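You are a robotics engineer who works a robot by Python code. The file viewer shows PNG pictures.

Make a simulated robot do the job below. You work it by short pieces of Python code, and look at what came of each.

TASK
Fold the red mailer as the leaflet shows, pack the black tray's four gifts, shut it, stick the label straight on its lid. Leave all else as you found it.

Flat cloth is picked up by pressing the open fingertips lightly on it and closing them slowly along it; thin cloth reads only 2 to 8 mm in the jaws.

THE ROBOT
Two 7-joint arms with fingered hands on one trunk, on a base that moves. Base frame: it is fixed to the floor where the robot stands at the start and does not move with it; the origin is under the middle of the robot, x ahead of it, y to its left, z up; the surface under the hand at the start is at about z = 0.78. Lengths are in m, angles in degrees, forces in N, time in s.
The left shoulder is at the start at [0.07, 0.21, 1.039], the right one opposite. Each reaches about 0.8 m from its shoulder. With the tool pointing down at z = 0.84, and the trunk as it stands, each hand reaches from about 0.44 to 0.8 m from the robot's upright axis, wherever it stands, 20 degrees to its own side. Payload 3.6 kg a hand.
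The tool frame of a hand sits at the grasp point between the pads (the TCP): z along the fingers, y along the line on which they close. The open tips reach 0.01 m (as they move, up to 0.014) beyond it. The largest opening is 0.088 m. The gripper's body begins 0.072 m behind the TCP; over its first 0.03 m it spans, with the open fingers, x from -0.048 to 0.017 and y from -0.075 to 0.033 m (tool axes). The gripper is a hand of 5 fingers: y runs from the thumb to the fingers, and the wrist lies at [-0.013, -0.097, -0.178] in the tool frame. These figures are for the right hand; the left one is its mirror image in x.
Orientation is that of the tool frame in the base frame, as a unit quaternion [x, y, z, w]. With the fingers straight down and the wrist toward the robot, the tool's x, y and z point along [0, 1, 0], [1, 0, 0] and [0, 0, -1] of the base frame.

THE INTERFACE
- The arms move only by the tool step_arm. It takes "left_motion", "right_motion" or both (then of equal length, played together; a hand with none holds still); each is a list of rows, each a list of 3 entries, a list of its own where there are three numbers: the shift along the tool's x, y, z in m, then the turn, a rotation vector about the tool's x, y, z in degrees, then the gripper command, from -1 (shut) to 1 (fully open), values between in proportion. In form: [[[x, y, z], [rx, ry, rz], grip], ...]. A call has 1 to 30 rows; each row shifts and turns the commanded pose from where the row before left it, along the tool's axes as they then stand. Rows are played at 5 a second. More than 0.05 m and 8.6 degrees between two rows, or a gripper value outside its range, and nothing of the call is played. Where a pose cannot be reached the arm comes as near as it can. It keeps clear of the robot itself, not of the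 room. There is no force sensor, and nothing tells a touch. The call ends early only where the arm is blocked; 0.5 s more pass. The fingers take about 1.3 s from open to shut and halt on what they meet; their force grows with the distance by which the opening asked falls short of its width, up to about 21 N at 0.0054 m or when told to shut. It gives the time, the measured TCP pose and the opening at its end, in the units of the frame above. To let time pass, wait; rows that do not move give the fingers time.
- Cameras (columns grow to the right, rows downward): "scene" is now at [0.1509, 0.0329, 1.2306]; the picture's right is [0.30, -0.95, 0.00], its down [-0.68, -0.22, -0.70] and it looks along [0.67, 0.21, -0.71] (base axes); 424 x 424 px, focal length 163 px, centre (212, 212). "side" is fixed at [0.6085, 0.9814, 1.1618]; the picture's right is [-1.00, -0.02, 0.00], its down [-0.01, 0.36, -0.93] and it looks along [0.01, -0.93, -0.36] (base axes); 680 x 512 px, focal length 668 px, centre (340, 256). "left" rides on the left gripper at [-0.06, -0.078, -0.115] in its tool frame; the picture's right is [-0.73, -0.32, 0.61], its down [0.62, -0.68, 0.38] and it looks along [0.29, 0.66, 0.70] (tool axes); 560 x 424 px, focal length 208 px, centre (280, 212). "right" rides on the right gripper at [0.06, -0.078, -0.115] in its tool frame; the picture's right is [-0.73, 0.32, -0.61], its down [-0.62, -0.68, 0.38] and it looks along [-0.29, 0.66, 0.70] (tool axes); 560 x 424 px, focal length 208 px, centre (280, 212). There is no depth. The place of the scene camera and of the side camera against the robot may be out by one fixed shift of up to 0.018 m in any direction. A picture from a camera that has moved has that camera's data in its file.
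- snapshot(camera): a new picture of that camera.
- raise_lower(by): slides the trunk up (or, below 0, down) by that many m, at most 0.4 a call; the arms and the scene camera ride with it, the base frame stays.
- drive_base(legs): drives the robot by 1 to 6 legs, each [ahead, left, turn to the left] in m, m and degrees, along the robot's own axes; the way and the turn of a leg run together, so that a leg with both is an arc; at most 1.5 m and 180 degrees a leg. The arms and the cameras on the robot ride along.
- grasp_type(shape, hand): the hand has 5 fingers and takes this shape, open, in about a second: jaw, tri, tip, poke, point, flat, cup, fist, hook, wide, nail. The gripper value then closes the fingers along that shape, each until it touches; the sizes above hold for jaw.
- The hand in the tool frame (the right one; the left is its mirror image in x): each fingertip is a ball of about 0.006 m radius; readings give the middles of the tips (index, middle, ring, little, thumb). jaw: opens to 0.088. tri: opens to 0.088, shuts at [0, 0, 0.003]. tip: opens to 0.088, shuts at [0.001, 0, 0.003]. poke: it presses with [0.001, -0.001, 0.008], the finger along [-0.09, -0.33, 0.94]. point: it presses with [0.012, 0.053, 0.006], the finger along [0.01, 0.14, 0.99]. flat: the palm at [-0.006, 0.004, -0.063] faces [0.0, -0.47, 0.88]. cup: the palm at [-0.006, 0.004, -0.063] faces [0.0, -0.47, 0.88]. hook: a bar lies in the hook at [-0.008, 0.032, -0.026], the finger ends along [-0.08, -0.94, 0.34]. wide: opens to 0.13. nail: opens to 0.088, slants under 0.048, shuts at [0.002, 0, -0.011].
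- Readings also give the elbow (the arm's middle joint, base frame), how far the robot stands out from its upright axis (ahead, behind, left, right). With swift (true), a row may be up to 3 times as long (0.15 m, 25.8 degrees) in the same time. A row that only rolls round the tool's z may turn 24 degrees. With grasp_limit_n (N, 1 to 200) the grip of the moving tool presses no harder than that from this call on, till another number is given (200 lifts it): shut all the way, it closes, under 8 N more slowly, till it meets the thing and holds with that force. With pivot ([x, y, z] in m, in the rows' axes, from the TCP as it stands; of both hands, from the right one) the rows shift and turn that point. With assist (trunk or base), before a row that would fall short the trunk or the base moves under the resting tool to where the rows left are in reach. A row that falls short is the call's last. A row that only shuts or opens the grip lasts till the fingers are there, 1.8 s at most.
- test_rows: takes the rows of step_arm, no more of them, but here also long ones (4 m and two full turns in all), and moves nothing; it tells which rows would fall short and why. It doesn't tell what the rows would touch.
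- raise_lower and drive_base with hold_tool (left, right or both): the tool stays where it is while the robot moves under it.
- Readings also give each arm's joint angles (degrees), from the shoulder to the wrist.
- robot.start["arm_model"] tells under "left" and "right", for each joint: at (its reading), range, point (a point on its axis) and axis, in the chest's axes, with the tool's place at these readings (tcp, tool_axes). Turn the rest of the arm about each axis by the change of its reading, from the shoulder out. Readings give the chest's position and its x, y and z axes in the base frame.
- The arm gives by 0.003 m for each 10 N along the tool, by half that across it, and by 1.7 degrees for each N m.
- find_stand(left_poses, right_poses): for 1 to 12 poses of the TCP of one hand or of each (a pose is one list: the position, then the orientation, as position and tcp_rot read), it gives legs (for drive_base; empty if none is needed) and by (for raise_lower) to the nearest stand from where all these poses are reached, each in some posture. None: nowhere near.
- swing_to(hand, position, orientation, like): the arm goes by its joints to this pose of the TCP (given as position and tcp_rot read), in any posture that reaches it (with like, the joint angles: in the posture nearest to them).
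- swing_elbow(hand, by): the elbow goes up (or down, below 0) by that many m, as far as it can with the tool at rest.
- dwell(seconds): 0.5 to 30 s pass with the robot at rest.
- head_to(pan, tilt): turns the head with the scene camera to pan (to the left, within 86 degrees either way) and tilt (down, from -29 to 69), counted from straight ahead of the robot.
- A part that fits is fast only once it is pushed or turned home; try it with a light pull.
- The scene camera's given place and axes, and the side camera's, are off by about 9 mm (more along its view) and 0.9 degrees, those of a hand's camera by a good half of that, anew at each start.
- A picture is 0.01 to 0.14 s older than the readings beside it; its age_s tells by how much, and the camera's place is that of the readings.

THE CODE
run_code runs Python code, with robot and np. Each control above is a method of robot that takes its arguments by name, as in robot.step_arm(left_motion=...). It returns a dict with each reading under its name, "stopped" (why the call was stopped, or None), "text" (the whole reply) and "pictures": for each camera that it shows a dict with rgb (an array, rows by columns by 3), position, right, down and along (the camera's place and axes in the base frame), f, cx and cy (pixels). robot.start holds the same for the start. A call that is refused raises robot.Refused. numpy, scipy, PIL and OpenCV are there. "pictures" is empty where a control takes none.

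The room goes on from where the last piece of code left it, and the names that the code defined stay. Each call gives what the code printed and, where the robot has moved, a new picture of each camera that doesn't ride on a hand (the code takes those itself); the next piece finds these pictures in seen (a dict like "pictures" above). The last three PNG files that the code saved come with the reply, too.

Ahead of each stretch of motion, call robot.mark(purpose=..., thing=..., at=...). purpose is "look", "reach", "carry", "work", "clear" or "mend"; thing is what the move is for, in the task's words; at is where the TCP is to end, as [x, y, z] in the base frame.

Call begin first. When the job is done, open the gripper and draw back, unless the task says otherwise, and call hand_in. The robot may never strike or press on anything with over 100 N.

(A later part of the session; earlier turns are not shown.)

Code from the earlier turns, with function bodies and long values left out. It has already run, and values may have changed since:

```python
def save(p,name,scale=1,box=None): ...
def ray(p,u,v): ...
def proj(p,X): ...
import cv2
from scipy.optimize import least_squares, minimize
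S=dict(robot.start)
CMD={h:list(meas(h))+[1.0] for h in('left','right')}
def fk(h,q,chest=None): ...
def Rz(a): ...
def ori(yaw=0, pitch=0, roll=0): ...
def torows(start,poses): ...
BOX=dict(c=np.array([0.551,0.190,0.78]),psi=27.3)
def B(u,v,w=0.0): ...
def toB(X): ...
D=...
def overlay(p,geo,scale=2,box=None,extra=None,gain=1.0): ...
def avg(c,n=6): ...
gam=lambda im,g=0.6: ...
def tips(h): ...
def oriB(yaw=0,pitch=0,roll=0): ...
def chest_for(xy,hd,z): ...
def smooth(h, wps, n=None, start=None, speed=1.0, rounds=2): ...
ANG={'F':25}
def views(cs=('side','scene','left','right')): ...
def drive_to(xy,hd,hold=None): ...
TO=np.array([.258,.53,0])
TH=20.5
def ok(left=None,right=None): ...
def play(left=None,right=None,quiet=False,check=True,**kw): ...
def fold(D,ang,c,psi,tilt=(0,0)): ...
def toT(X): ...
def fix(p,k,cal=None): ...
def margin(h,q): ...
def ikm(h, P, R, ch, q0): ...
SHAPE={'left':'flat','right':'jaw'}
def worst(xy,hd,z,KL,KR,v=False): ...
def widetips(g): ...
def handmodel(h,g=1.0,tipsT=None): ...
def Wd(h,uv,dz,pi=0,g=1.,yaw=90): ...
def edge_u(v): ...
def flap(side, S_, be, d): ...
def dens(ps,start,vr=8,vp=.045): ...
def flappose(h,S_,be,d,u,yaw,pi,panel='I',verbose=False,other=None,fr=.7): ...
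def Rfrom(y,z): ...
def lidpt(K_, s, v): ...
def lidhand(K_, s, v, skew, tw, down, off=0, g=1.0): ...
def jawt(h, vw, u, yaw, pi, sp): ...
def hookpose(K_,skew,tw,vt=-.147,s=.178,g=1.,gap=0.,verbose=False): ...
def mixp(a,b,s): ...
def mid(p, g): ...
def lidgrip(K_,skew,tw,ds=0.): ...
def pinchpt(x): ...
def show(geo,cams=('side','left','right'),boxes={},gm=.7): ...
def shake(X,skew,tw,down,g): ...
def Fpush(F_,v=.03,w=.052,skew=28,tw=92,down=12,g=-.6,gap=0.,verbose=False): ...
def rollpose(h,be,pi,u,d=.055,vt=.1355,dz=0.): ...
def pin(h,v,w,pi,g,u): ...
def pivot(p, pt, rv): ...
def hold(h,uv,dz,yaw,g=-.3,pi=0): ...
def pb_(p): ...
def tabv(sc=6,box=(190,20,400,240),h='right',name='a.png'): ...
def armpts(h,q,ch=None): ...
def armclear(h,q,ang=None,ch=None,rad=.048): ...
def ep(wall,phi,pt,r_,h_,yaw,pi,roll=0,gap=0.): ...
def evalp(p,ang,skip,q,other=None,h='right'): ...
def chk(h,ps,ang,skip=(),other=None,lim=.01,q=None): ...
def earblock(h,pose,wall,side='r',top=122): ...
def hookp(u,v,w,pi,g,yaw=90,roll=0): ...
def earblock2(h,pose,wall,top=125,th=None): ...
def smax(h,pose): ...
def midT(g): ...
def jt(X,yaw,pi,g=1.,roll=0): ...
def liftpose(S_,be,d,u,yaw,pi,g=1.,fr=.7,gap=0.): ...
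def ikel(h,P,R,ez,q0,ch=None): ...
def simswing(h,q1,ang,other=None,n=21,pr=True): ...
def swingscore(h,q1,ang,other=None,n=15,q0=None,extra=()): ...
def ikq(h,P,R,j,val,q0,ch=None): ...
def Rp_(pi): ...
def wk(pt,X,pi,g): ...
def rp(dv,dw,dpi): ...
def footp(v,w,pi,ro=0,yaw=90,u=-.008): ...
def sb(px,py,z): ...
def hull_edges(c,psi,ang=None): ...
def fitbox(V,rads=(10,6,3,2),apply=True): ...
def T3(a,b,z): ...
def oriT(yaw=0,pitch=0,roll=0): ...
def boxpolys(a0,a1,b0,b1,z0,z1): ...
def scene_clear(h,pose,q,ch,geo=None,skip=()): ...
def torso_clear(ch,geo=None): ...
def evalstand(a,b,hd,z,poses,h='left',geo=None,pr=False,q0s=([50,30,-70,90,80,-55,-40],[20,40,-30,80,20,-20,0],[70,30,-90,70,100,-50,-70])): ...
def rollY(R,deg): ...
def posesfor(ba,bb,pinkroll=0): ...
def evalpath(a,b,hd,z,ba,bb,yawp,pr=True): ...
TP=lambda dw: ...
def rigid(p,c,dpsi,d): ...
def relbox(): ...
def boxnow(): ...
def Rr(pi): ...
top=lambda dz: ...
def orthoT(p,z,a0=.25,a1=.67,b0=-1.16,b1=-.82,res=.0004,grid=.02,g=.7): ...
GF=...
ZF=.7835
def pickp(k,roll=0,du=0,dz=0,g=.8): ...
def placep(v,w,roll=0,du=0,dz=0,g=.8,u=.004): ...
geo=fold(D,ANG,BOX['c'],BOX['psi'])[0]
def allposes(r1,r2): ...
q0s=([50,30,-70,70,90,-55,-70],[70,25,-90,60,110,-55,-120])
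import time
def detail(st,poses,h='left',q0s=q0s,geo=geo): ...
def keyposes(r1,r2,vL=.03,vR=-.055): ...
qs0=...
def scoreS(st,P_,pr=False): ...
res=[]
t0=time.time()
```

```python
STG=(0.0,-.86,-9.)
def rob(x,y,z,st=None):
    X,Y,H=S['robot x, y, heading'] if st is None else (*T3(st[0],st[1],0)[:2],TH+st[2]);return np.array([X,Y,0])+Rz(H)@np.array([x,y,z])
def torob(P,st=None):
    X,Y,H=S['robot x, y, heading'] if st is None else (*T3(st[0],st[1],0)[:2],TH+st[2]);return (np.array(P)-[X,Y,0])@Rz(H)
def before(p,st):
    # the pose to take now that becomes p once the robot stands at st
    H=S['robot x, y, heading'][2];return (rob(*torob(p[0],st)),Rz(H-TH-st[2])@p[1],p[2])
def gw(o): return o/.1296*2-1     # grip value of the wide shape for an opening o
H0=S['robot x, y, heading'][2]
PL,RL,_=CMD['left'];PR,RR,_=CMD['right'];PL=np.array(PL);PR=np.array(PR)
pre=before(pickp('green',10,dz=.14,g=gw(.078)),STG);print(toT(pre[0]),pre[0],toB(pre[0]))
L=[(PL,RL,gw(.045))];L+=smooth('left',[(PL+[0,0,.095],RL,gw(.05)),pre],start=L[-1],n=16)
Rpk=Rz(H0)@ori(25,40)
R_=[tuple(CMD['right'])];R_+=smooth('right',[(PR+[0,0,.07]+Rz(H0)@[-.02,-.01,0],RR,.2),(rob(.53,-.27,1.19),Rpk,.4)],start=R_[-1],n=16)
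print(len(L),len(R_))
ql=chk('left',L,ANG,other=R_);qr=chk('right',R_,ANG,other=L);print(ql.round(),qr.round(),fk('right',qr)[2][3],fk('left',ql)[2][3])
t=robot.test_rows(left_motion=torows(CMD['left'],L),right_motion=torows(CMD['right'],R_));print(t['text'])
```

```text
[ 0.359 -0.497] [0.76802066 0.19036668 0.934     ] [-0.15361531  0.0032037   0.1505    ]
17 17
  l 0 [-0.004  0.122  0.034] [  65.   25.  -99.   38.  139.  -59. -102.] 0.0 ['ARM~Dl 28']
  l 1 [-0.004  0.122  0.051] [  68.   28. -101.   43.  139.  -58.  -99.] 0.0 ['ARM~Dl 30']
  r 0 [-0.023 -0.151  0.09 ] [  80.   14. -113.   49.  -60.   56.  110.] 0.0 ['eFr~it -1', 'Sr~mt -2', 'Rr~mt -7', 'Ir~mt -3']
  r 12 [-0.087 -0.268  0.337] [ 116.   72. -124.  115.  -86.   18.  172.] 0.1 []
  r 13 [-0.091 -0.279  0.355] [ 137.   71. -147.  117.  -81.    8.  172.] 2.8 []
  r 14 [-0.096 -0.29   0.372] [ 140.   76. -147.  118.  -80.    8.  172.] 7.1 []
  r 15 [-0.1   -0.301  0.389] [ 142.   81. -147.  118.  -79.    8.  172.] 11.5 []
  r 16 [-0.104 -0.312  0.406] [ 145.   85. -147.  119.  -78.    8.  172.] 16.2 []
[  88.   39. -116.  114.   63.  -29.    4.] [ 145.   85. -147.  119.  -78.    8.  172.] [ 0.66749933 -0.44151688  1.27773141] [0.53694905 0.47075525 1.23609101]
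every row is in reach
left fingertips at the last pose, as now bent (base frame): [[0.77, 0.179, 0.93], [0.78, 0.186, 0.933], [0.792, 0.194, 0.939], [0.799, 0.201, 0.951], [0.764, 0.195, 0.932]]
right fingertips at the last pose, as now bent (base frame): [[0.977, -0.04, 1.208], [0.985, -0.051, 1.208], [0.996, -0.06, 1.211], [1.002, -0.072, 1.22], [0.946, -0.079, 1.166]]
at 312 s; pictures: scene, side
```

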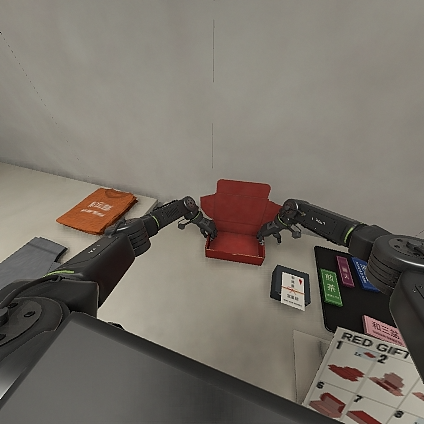

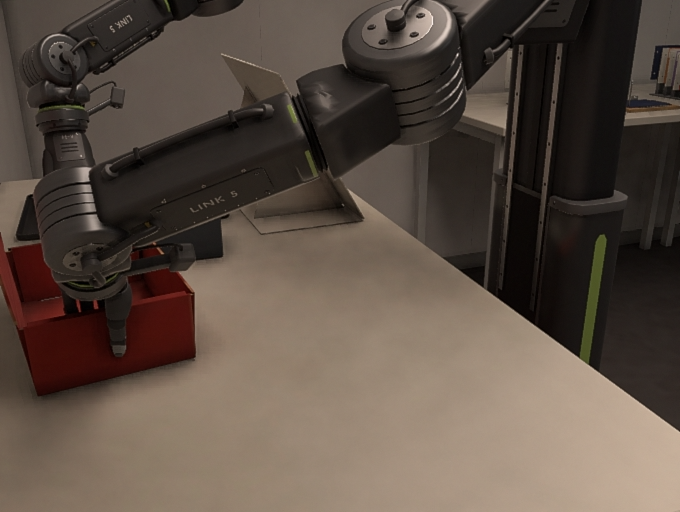

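```python
Rpk=Rz(H0)@ori(50,-5)
R_=[tuple(CMD['right'])];R_+=smooth('right',[(PR+[0,0,.07]+Rz(H0)@[-.02,-.01,0],RR,.2),(rob(.50,-.25,1.06),Rpk,.2)],start=R_[-1],n=10)
L=[(PL,RL,gw(.045))];L+=smooth('left',[(PL+[0,0,.095],RL,gw(.05)),pre],start=L[-1],n=10)
print(len(L),len(R_))
ql=chk('left',L,ANG,other=R_);qr=chk('right',R_,ANG,other=L);print(ql.round(),qr.round(),fk('right',qr)[2][3],fk('left',ql)[2][3])
print(ok(L,R_))
robot.mark(purpose='clear',thing='red mailer',at=pre[0].tolist())
play(L,R_)
print(S['left_elbow'],S['right_elbow'],S['chest position'],S['left_fingertips'])
```

```text
11 11
  l 0 [-0.004  0.122  0.034] [  65.   25.  -99.   38.  139.  -59. -102.] 0.0 ['ARM~Dl 28']
  r 0 [-0.023 -0.151  0.09 ] [  80.   14. -113.   49.  -60.   56.  110.] 0.0 ['eFr~it -1', 'Sr~mt -2', 'Rr~mt -7', 'Ir~mt -3']
  r 10 [-0.131 -0.288  0.276] [ 116.   64. -125.  108.  -75.   45.  165.] 0.0 []
[  87.   39. -115.  114.   63.  -30.    3.] [ 116.   64. -125.  108.  -75.   45.  165.] [ 0.74930085 -0.36819011  1.31144114] [0.53523758 0.47156527 1.23240588]
OK
left pos [0.7703 0.1902 0.9357] err mm [ 2.3 -0.2  1.7] deg [-0.1 -0.  -0.2] open 0.0782 q [ 56.  42. -78. 115.  61. -52. -14.]
right pos [ 0.9272 -0.0555  1.0601] err mm [-0.2 -1.3  0.1] deg [ 0.1 -0.  -0.1] open 0.0533 q [ 105.   68. -110.  109.  -80.   50.  168.]
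[0.4903, 0.4651, 1.1259] [0.7457, -0.3768, 1.2859] [0.3768, -0.0023, 1.2592] [[-0.0052, 0.0449, 0.0042], [0.0101, 0.0452, 0.0024], [0.0227, 0.0454, -0.0005], [0.036, 0.0447, -0.0145], [0.0, -0.0457, 0.0036]]
at 316 s; pictures: scene, side
```

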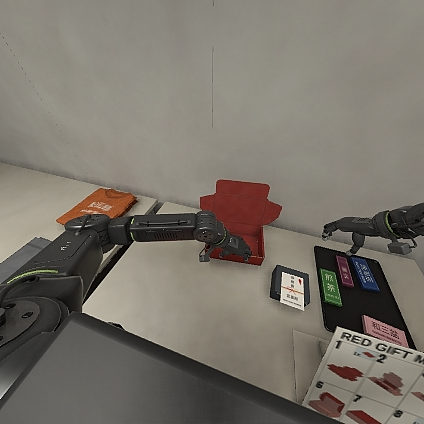

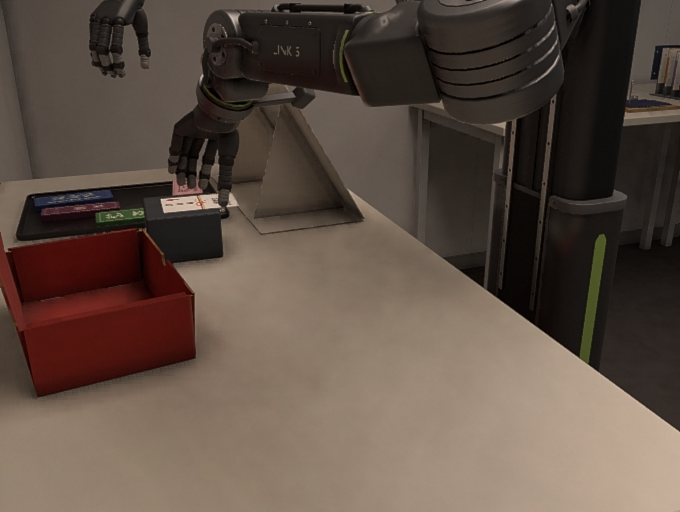

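```python
V=views();print(fitbox(V,(6,3,2)))
RG1=fix(avg('right',6),'right');SD1=fix(avg('side',8),'side');LG0=fix(avg('left',4),'left');SG2=fix(avg('scene',8),'scene')
def giftgeo(k,G=None):
    G=G or GF[k];c=np.array([[1,1],[1,-1],[-1,-1],[-1,1]])*[G['L']/2,G['W']/2];X=np.c_[c,np.zeros(4)]@Rz(TH+G['yaw']).T
    return X+T3(*G['c'],ZF+G['H']),X+T3(*G['c'],ZF)
def giftover(p,sc,box,ks=None,g=.7):
    q=dict(p);q['rgb']=gam(p['rgb'],g);geo={}
    for k in (ks or GF):
        t,b=giftgeo(k);geo[k]=(t,0,0)
    im=overlay(q,geo,sc,None,extra=np.r_[tips('left')])
    for k in (ks or GF):
        for X in giftgeo(k)[1]:
            if (X-p['position'])@p['along']>.01: cv2.circle(im,tuple(np.round(proj(p,X)*sc).astype(int).tolist()),2,(255,0,0),-1)
    return im[int(box[1]*sc):int(box[3]*sc),int(box[0]*sc):int(box[2]*sc)] if box else im
save(giftover(RG1,2.4,None),'a.png');save(giftover(SD1,6,(10,165,240,255)),'b.png');save(giftover(LG0,2.4,None),'c.png')
```

```text
box [0.9059 0.2599] 29.5 {(0, 0): 4, (0, 1): 9, (0, 3): 1, (0, 6): 14, (0, 7): 5, (1, 4): 1, (1, 5): 10, (1, 6): 14, (2, 5): 1, (2, 6): 3, (3, 2): 11, (3, 4): 4, (3, 5): 13, (3, 6): 1} res 0.36
[ 0.9058894   0.25993934 29.51648808]
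at 316 s; pictures: a.png, b.png, c.png
```

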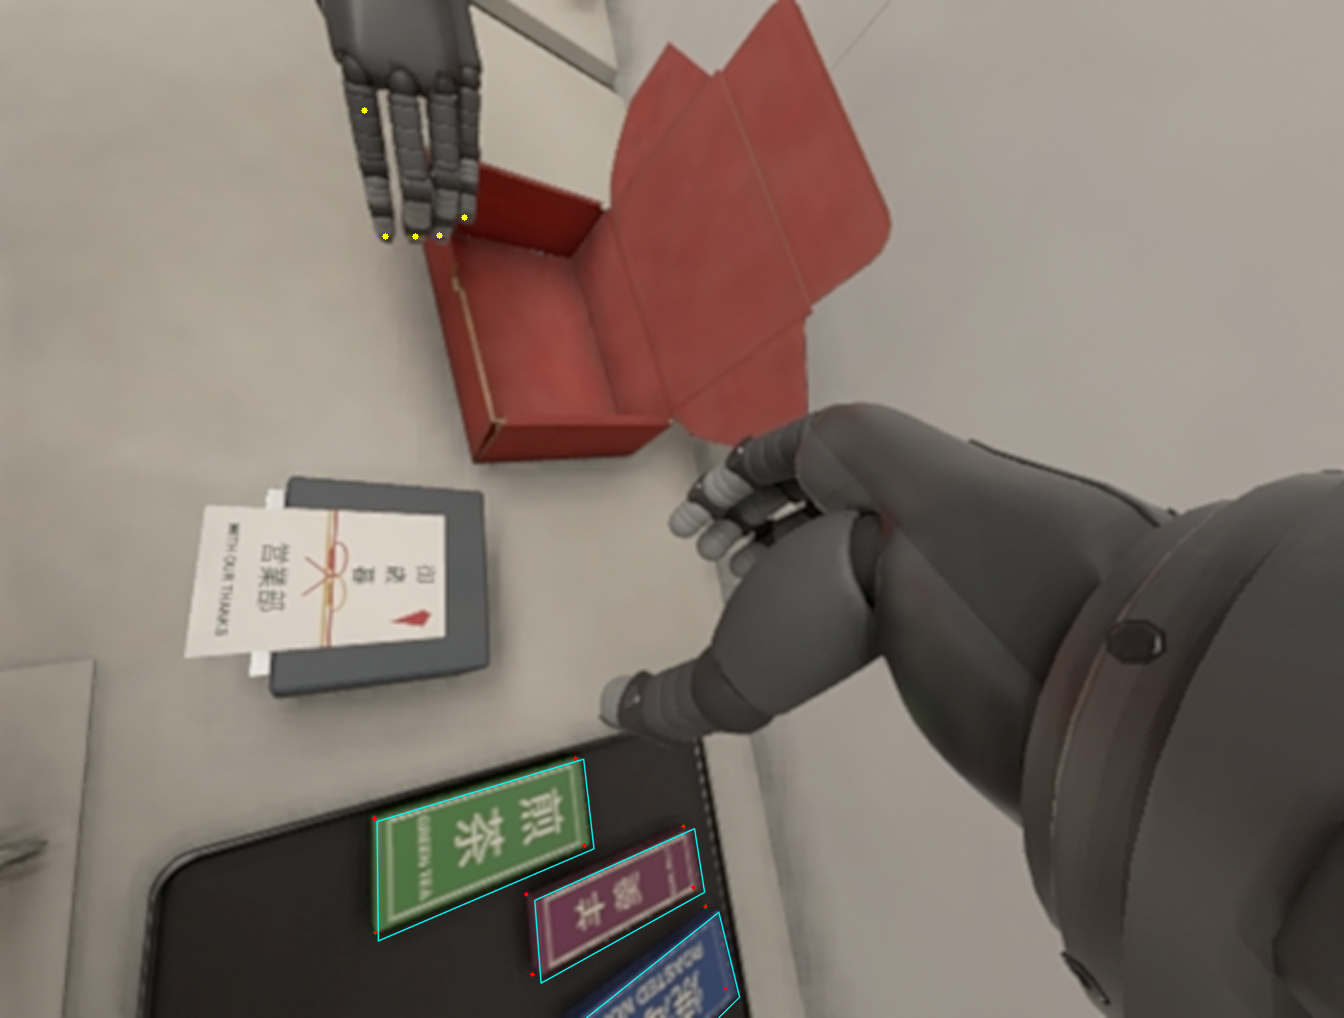

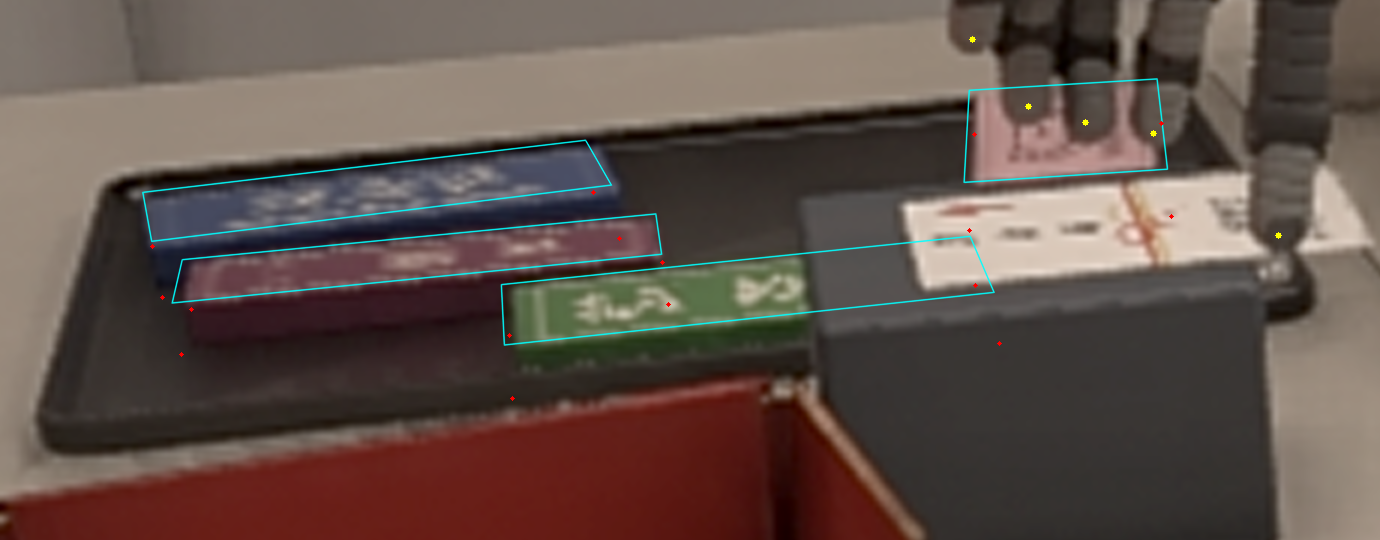

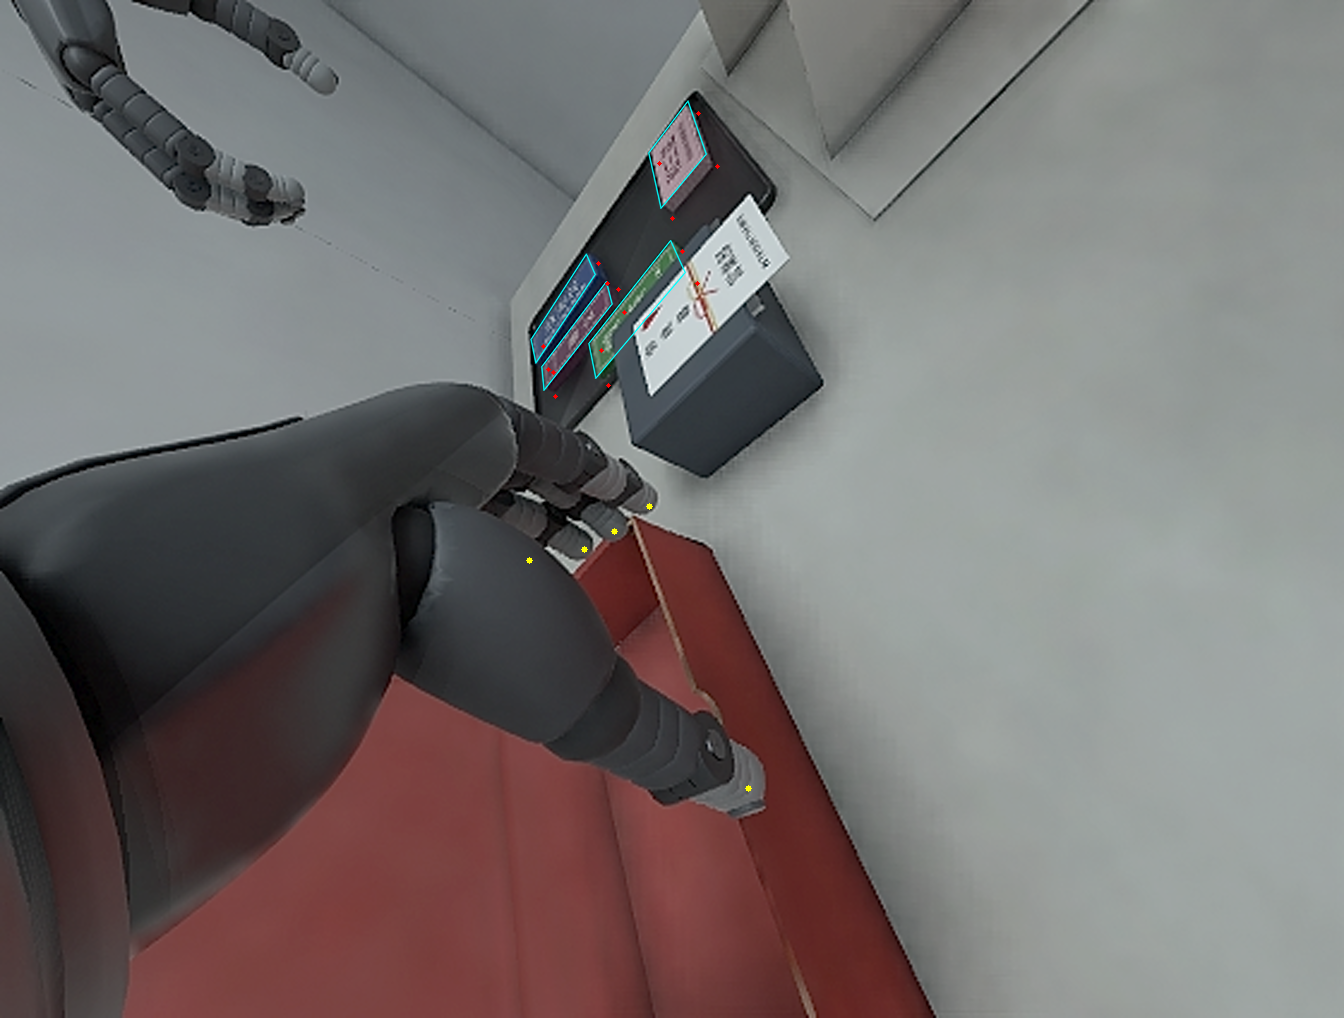

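```python
def hline(p,u,v):
    o,d=ray(p,u,v);return np.array(((o-TO)@Rz(TH))[:2]),np.array((d@Rz(TH))[:2])
o1,d1=hline(LG0,450/2.4,98/2.4);o2,d2=hline(SD1,10+128/6,165+40/6)
s=np.linalg.solve(np.c_[d1,-d2],o2-o1);print('corner',o1+d1*s[0],o1,d1,o2,d2)
save(gam(SD1['rgb'],.6),'a.png',2)
print(S['stands out'])
```

```text
corner [ 0.72690401 -2.20983818] [ 0.27266835 -0.44103192] [ 0.24820883 -0.96653207] [0.4780758  0.30869217] [ 0.09590747 -0.97073349]
[0.557, 0.267, 0.46, 0.555]
at 316 s; pictures: a.png
```

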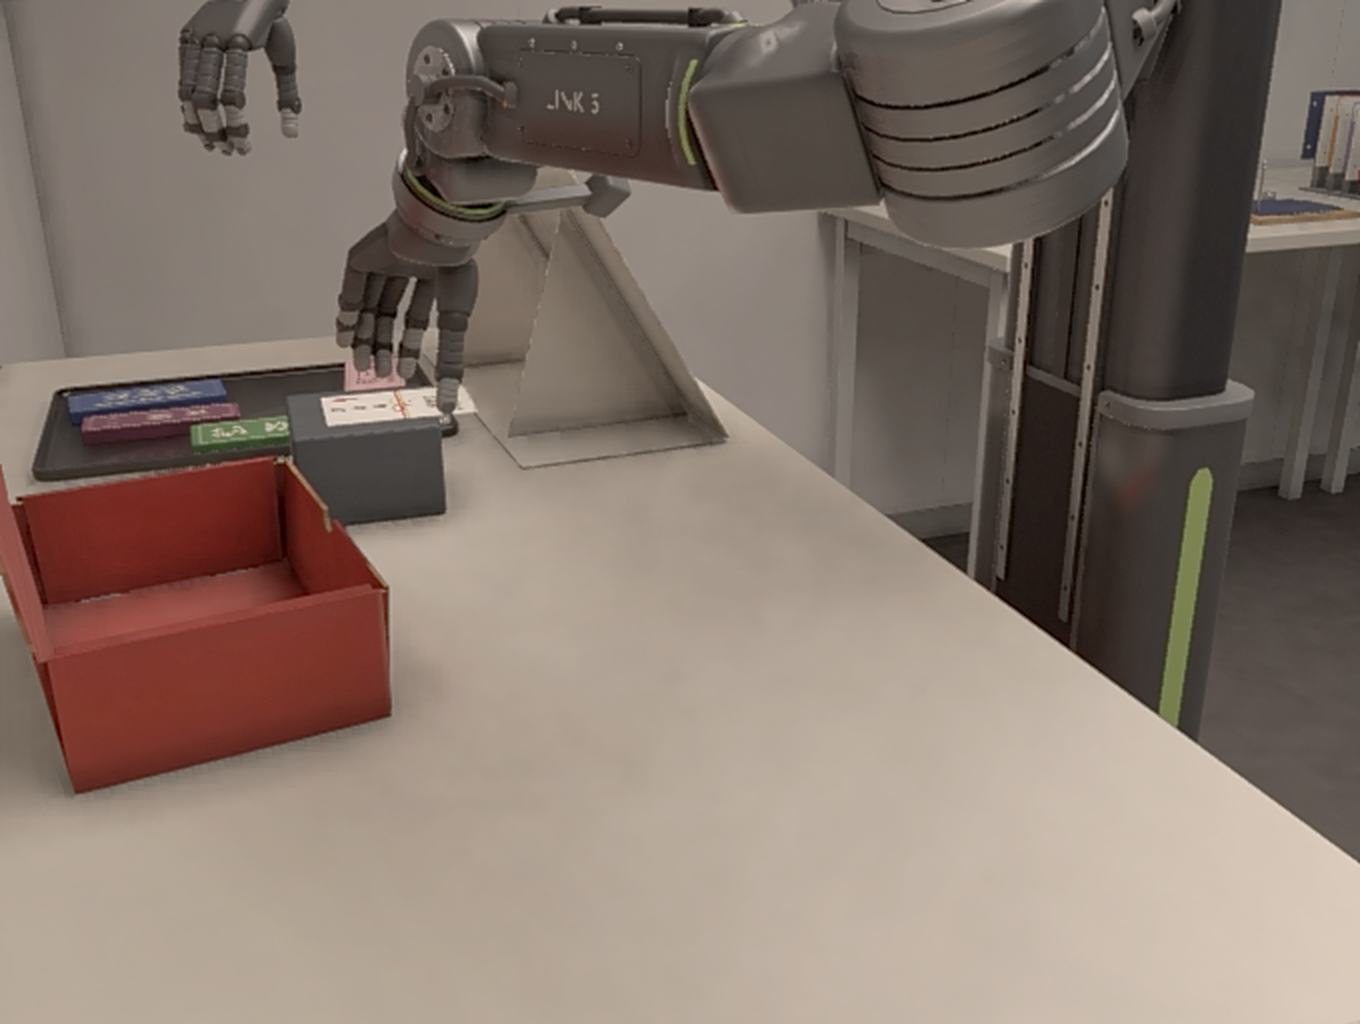

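```python
robot.mark(purpose='reach',thing='green gift on the black tray',at=pickp('green',10)[0].tolist())
drive_to(T3(STG[0],STG[1],0)[:2],TH+STG[2])
print(toT([*S['robot x, y, heading'][:2],0]),toT(CMD['left'][0]),CMD['left'][0])
LG1=fix(avg('left',6),'left');SG3=fix(avg('scene',8),'scene');RG2=fix(avg('right',4),'right')
save(giftover(LG1,2.4,None),'a.png');save(giftover(SG3,3,None),'b.png');save(giftover(RG2,2.4,None),'c.png')
```

```text
None [0.56, -0.2711, 11.1] [0.5631, -0.2728, 1.2586]
left pos [ 0.9833 -0.1514  0.935 ] err mm [-1.  -0.2  0.1] deg [0. 0. 0.] open 0.0782 q [ 56.  42. -78. 115.  61. -52. -14.]
right pos [ 1.0975 -0.4185  1.0607] err mm [-0.4  0.6  0.2] deg [0. 0. 0.] open 0.0533 q [ 105.   67. -110.  109.  -80.   50.  168.]
[ 0.002 -0.856] [ 0.442 -0.892] [ 0.98429894 -0.15123099  0.93487333]
at 319 s; pictures: scene, side, a.png, b.png, c.png
```

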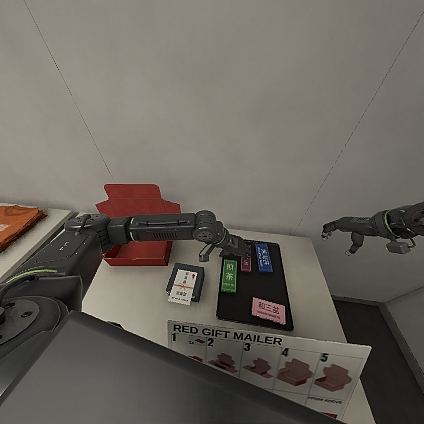

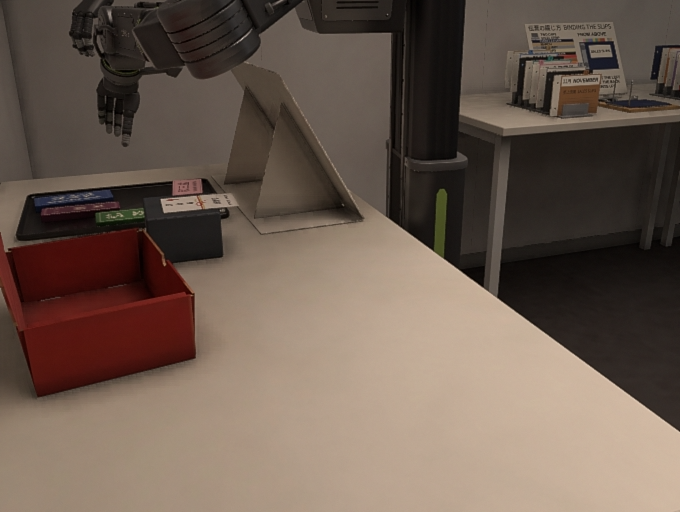

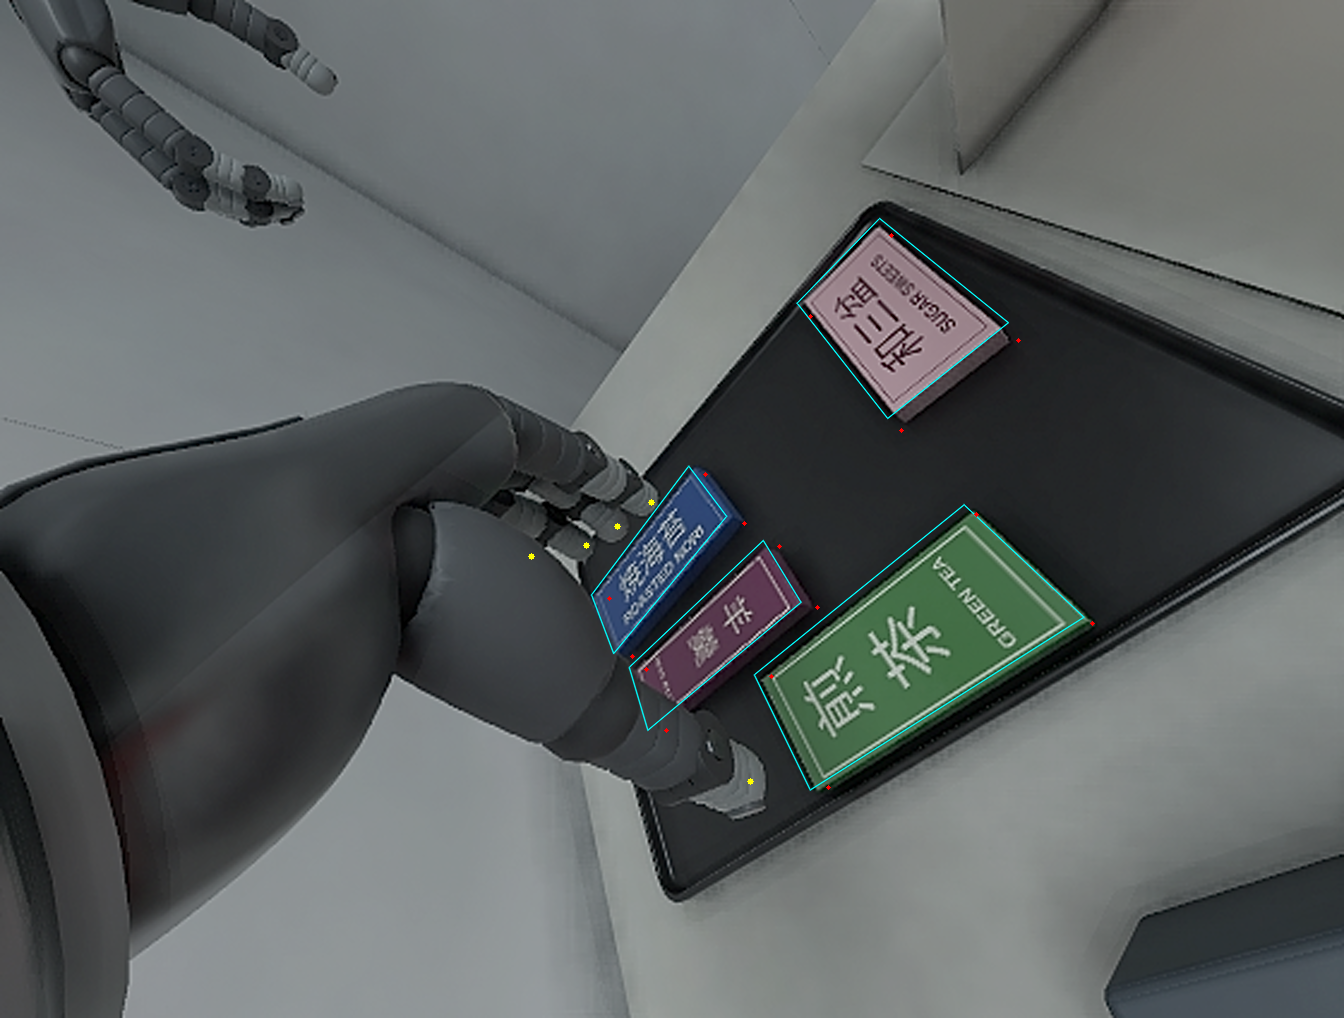

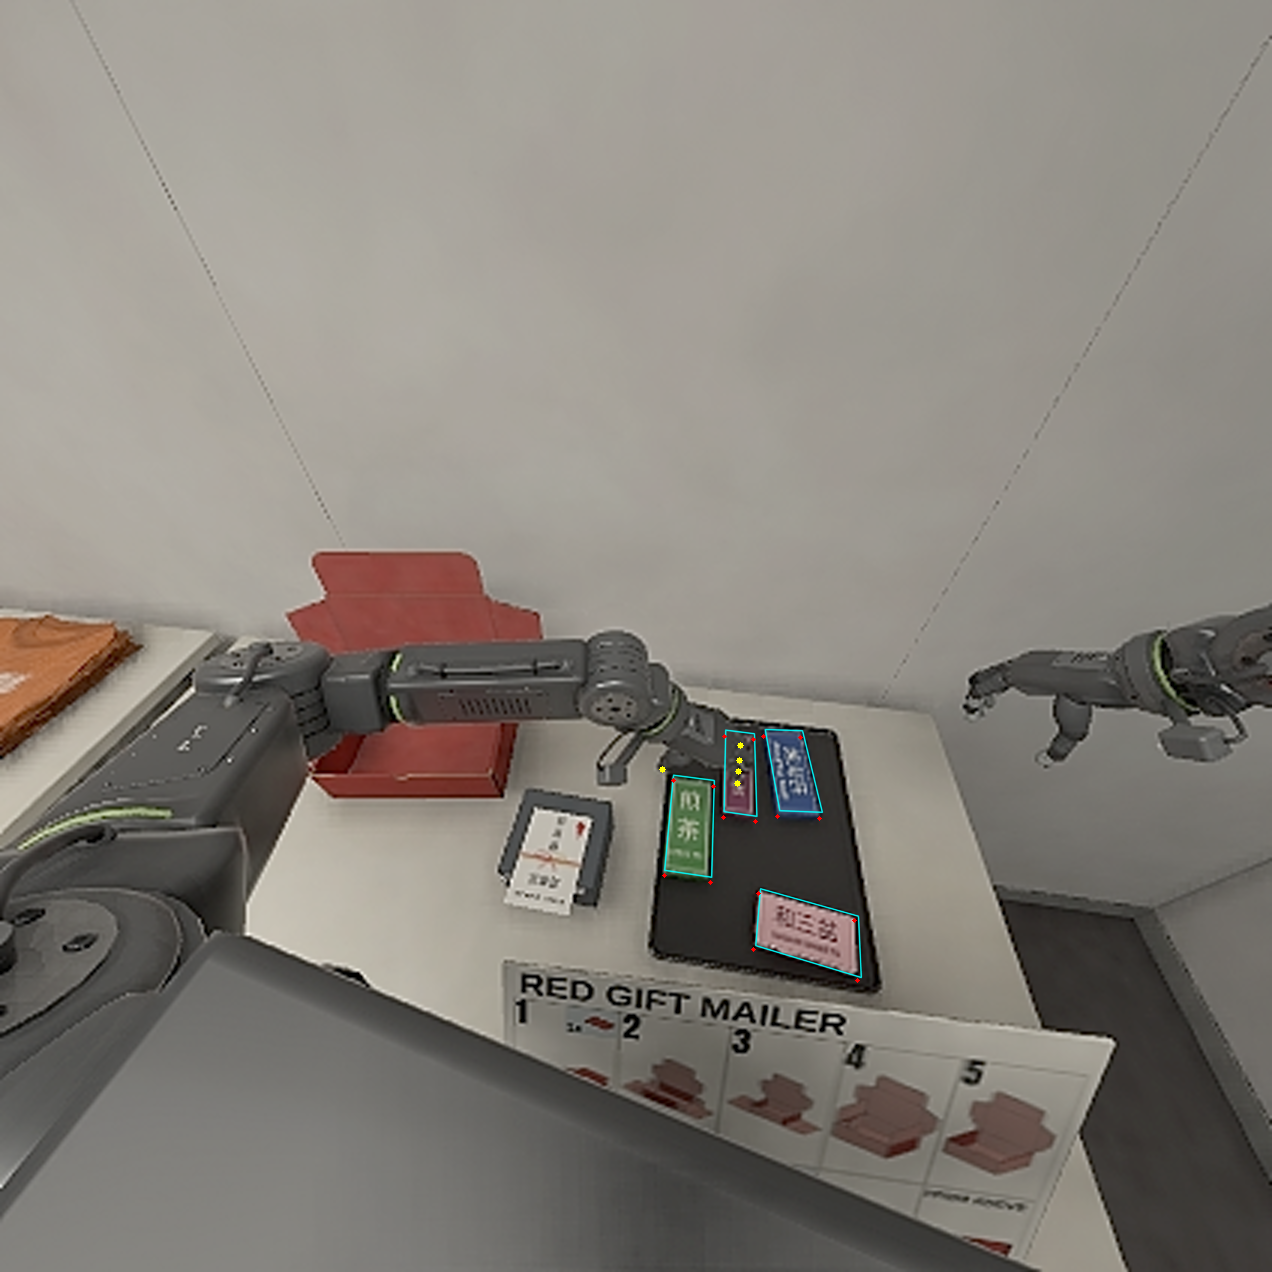

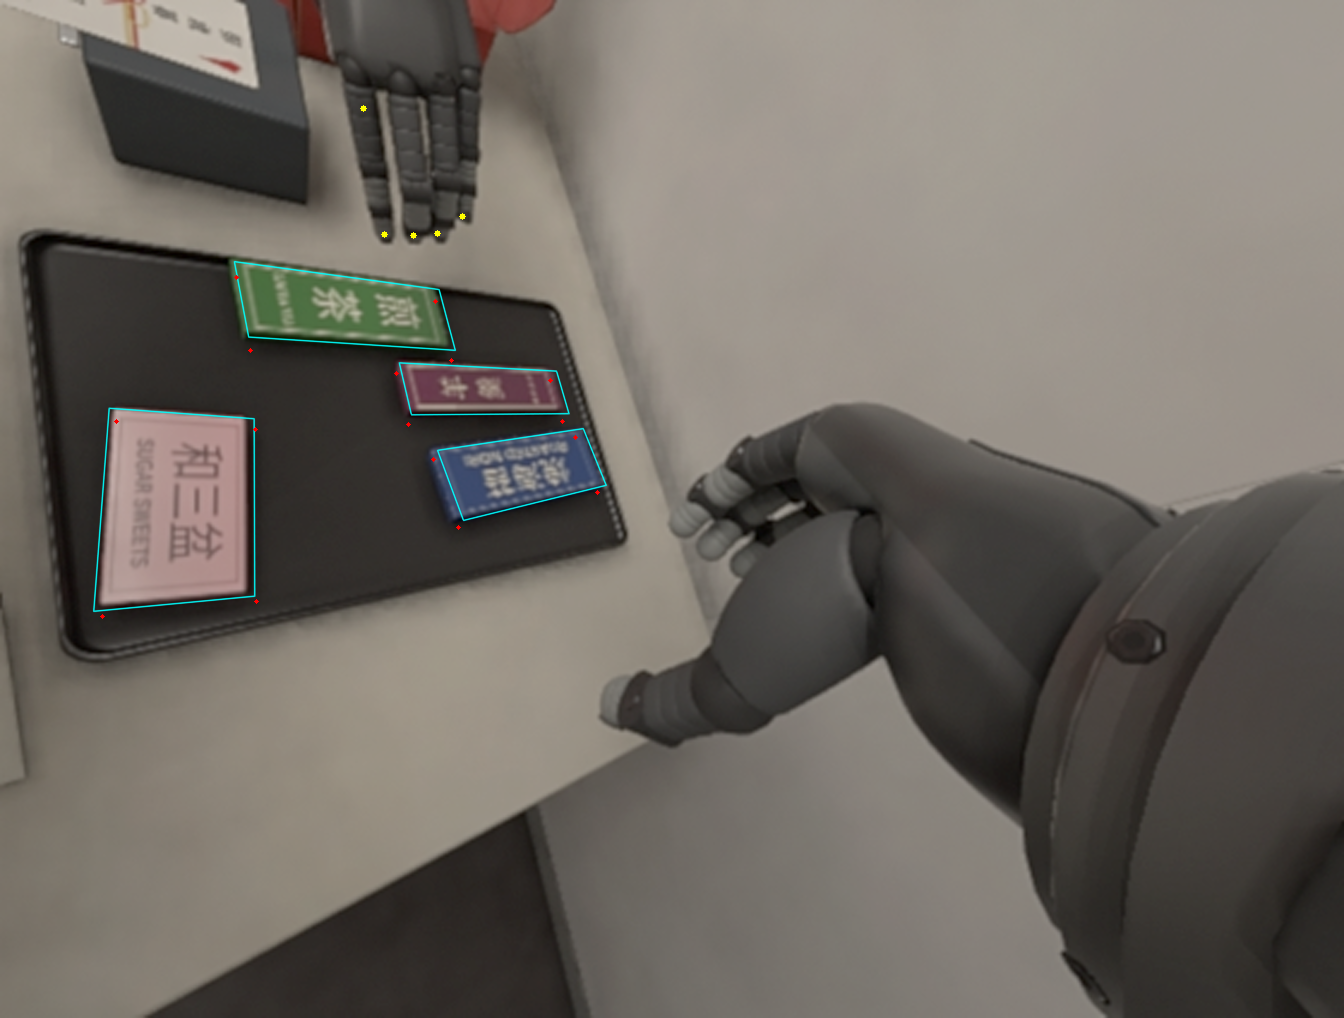

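```python
from scipy.spatial import ConvexHull
from scipy.ndimage import map_coordinates,gaussian_filter
HUE={'green':[-.5,1,-.5],'purple':[1,-1,.15],'blue':[-.7,-.3,1],'pink':[1,-.5,-.3]}
def cub(x):
    c=np.array([[1,1],[1,-1],[-1,-1],[-1,1]])*[x[3]/2,x[4]/2];X=np.c_[c,np.zeros(4)]@Rz(TH+x[2]).T
    return np.r_[X+T3(x[0],x[1],x[5]),X+T3(x[0],x[1],x[6])]
def fitcub(k,Vs,x0,sg,rads=(5,3,2),cub=cub):
    x=np.array(x0,float);x0=x.copy();sg=np.array(sg,float);h=np.array(HUE[k],float);h-=h.mean();ims=[p['rgb'].astype(float)@h for p in Vs]
    for rad in rads:
        obs=[]
        for vi,(p,im) in enumerate(zip(Vs,ims)):
            X=cub(x)
            if ((X-p['position'])@p['along']).min()<.02: continue
            uv=proj(p,X);hv=ConvexHull(uv).vertices;cen=uv.mean(0)
            for i,j in zip(hv,np.roll(hv,-1)):
                L=np.linalg.norm(uv[j]-uv[i])
                if L<6: continue
                t=(uv[j]-uv[i])/L;n=np.array([t[1],-t[0]]);n*=np.sign(n@(uv[i]-cen))
                for s in np.linspace(.12,.88,int(np.clip(L/6,2,12))):
                    c=uv[i]*(1-s)+uv[j]*s
                    if not(6<c[0]<im.shape[1]-6 and 6<c[1]<im.shape[0]-6): continue
                    d=np.arange(-rad-2,rad+2.01,.25);pr=np.mean([map_coordinates(im,(c+t*e+d[:,None]*n-.5).T[::-1],order=1) for e in(-1,0,1)],0)
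                    lo=np.median(pr[-6:]);hi=pr.max()
                    if hi-lo<8: continue
                    # outermost crossing of half of the local inner level
                    g=-np.gradient(gaussian_filter(pr,2));pk=[m for m in range(8,len(d)-8) if g[m]>=g[m-1] and g[m]>g[m+1] and g[m]>.45*g.max() and pr[m+6]-lo<.3*(hi-lo)]
                    if pk: obs.append((vi,i,j,s,c+d[pk[0]]*n,n))
        def f(x):
            X=cub(x);return np.r_[(x-x0)/sg,[(proj(Vs[vi],X[i]*(1-s)+X[j]*s)-c)@n/.7 for vi,i,j,s,c,n in obs]]
        r=least_squares(f,x,loss='cauchy',x_scale=sg);x=r.x
    print(k,x.round(4),[sum(o[0]==i for o in obs) for i in range(len(Vs))],'res',np.round(np.median(np.abs(r.fun[len(x):]))*.7,2));return x
XG={}
for k,G in GF.items():
    x0=[*G['c'],G['yaw'],G['L']-.003,G['W']-.002,.798,.786]
    XG[k]=fitcub(k,[LG1,RG2,RG1,SD1,SG3],x0,[.01,.01,3,.01,.01,.005,.004])
def cubover(p,sc,box,Xs,g=.6):
    q=dict(p);q['rgb']=gam(p['rgb'],g);geo={}
    for i,X in enumerate(Xs): geo[i]=(X[:4],0,0)
    im=overlay(q,geo,sc,None,extra=np.r_[tips('left')])
    for X in Xs:
        for Y in X[4:]:
            if (Y-p['position'])@p['along']>.01: cv2.circle(im,tuple(np.round(proj(p,Y)*sc).astype(int).tolist()),2,(255,0,0),-1)
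    return im[int(box[1]*sc):int(box[3]*sc),int(box[0]*sc):int(box[2]*sc)] if box else im
Xs=[cub(x) for x in XG.values()]
save(cubover(LG1,4,(230,70,560,390),Xs),'a.png');save(cubover(SD1,6,(10,165,240,255),Xs),'b.png');save(cubover(RG2,4.6,(0,80,280,290),Xs),'c.png')
```

```text
green [ 0.439  -0.8907  0.0243  0.1348  0.0571  0.8001  0.7816] [42, 21, 36, 17, 14] res 0.25
purple [ 0.5311 -0.9596  0.2364  0.1348  0.0413  0.8     0.7865] [23, 19, 24, 26, 7] res 0.29
blue [ 0.5436 -1.0372  4.8627  0.1411  0.0601  0.7994  0.7908] [31, 29, 17, 23, 11] res 0.28
pink [ 3.26800e-01 -1.03820e+00 -9.74186e+01  1.14100e-01  5.78000e-02
  8.00300e-01  7.87300e-01] [31, 40, 0, 7, 15] res 0.26
at 319 s; pictures: a.png, b.png, c.png
```

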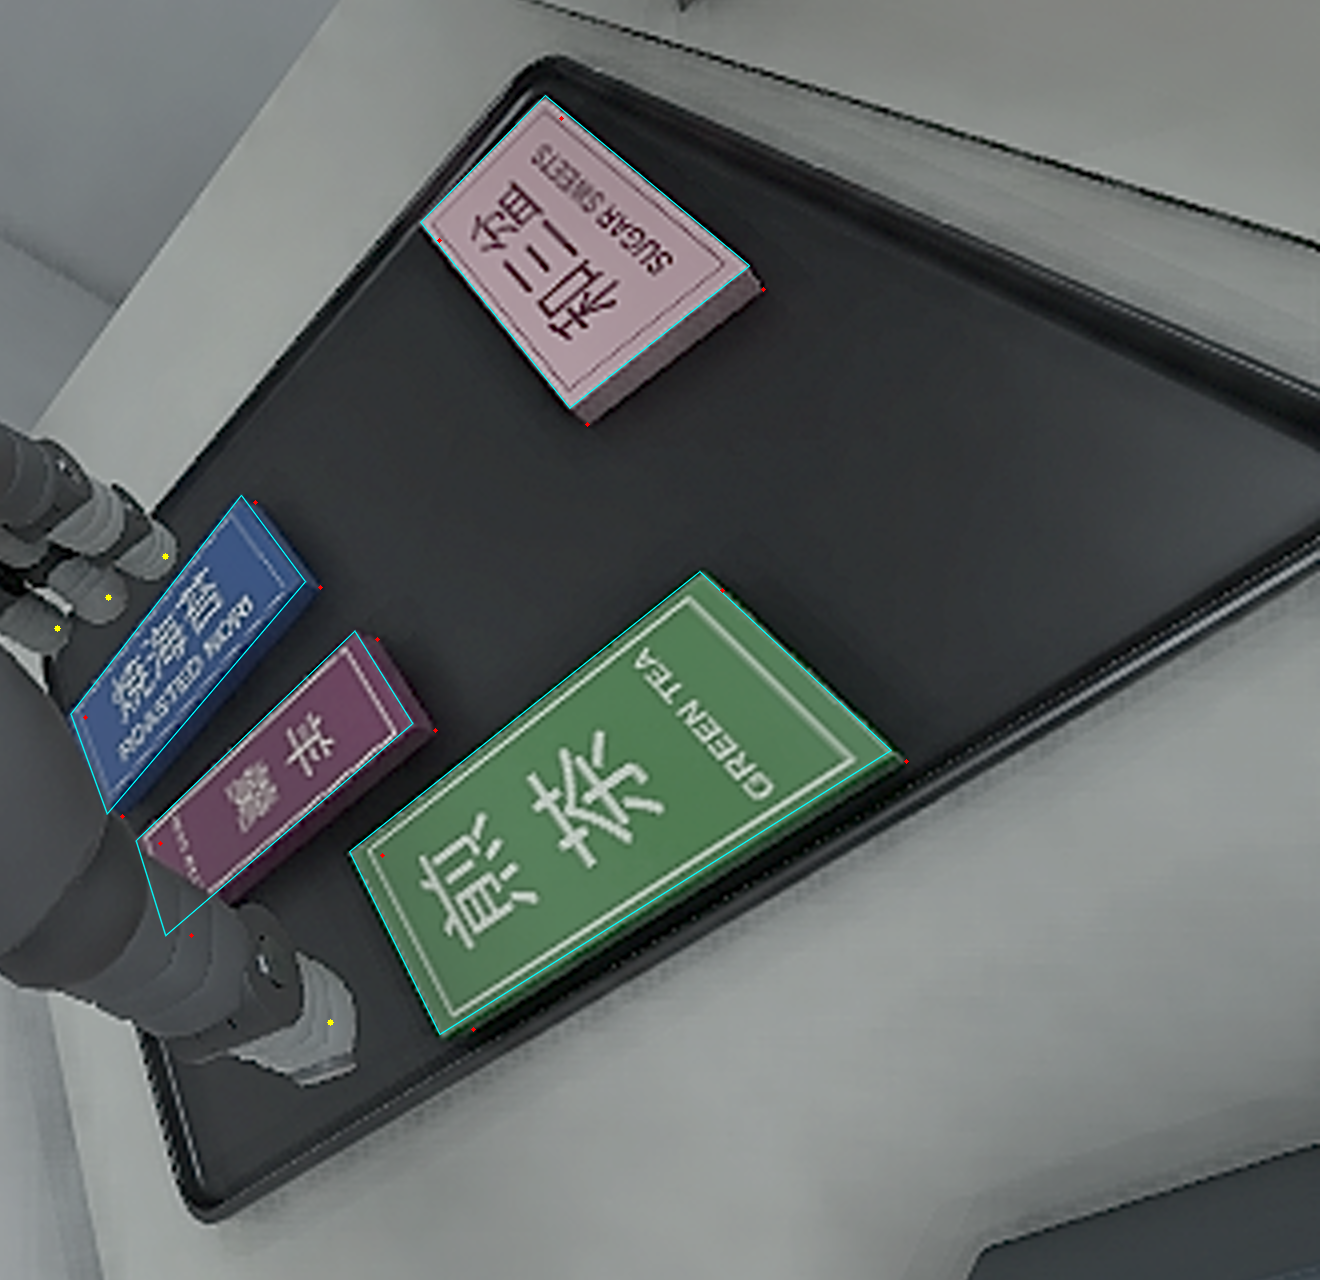

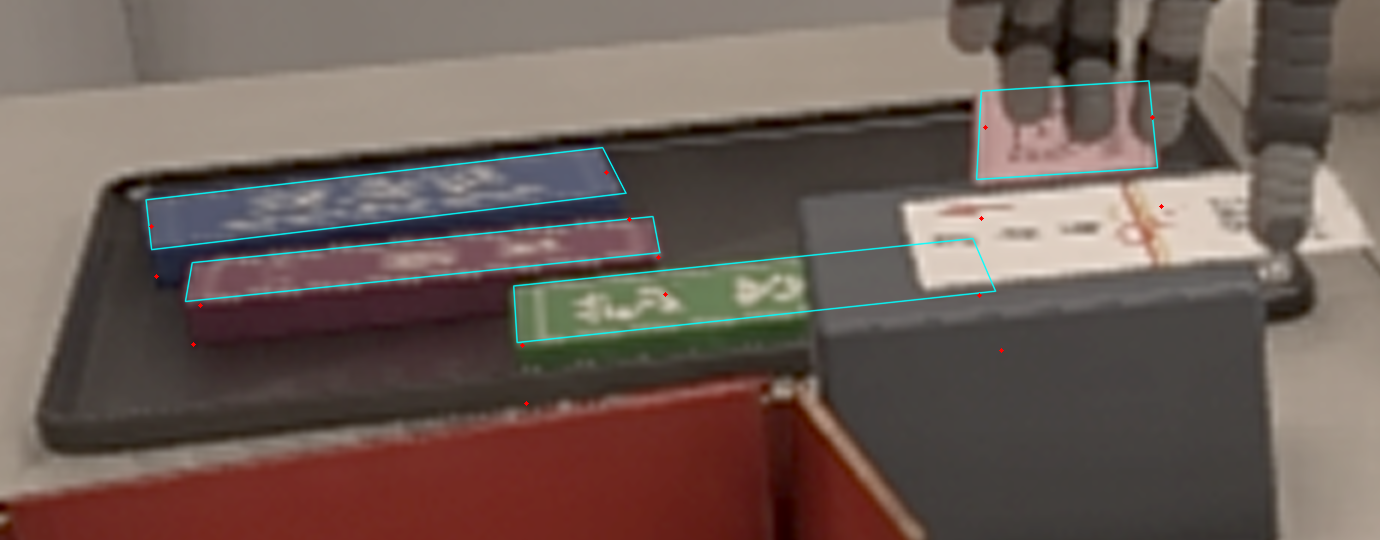

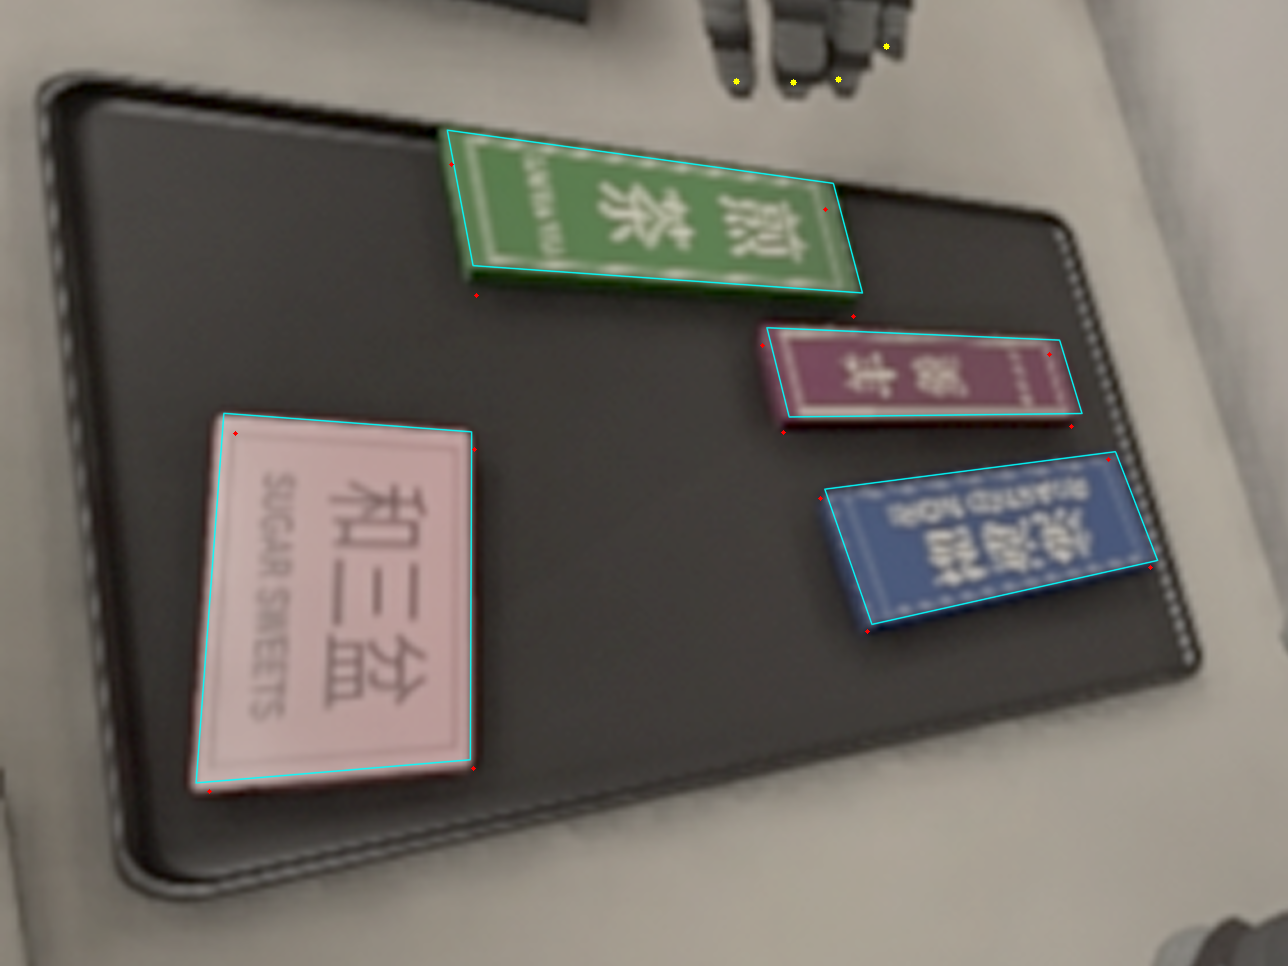

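```python
for k,x in XG.items(): GF[k].update(c=list(x[:2]),yaw=x[2],L=x[3],W=x[4],H=.0135)
GF['blue'].update(c=[.5445,-1.0378],L=.139,W=.057);ZF=.7865
save(orthoT(LG1,.7945,.36,.56,-.98,-.82,.0002,.01,.45),'a.png')
save(orthoT(LG1,.7945,.25,.39,-1.13,-.95,.0002,.01,.45),'b.png')
save(orthoT(RG1,.7945,.36,.56,-.98,-.82,.0002,.01,.45),'c.png')
```

```text
at 319 s; pictures: a.png, b.png, c.png
```

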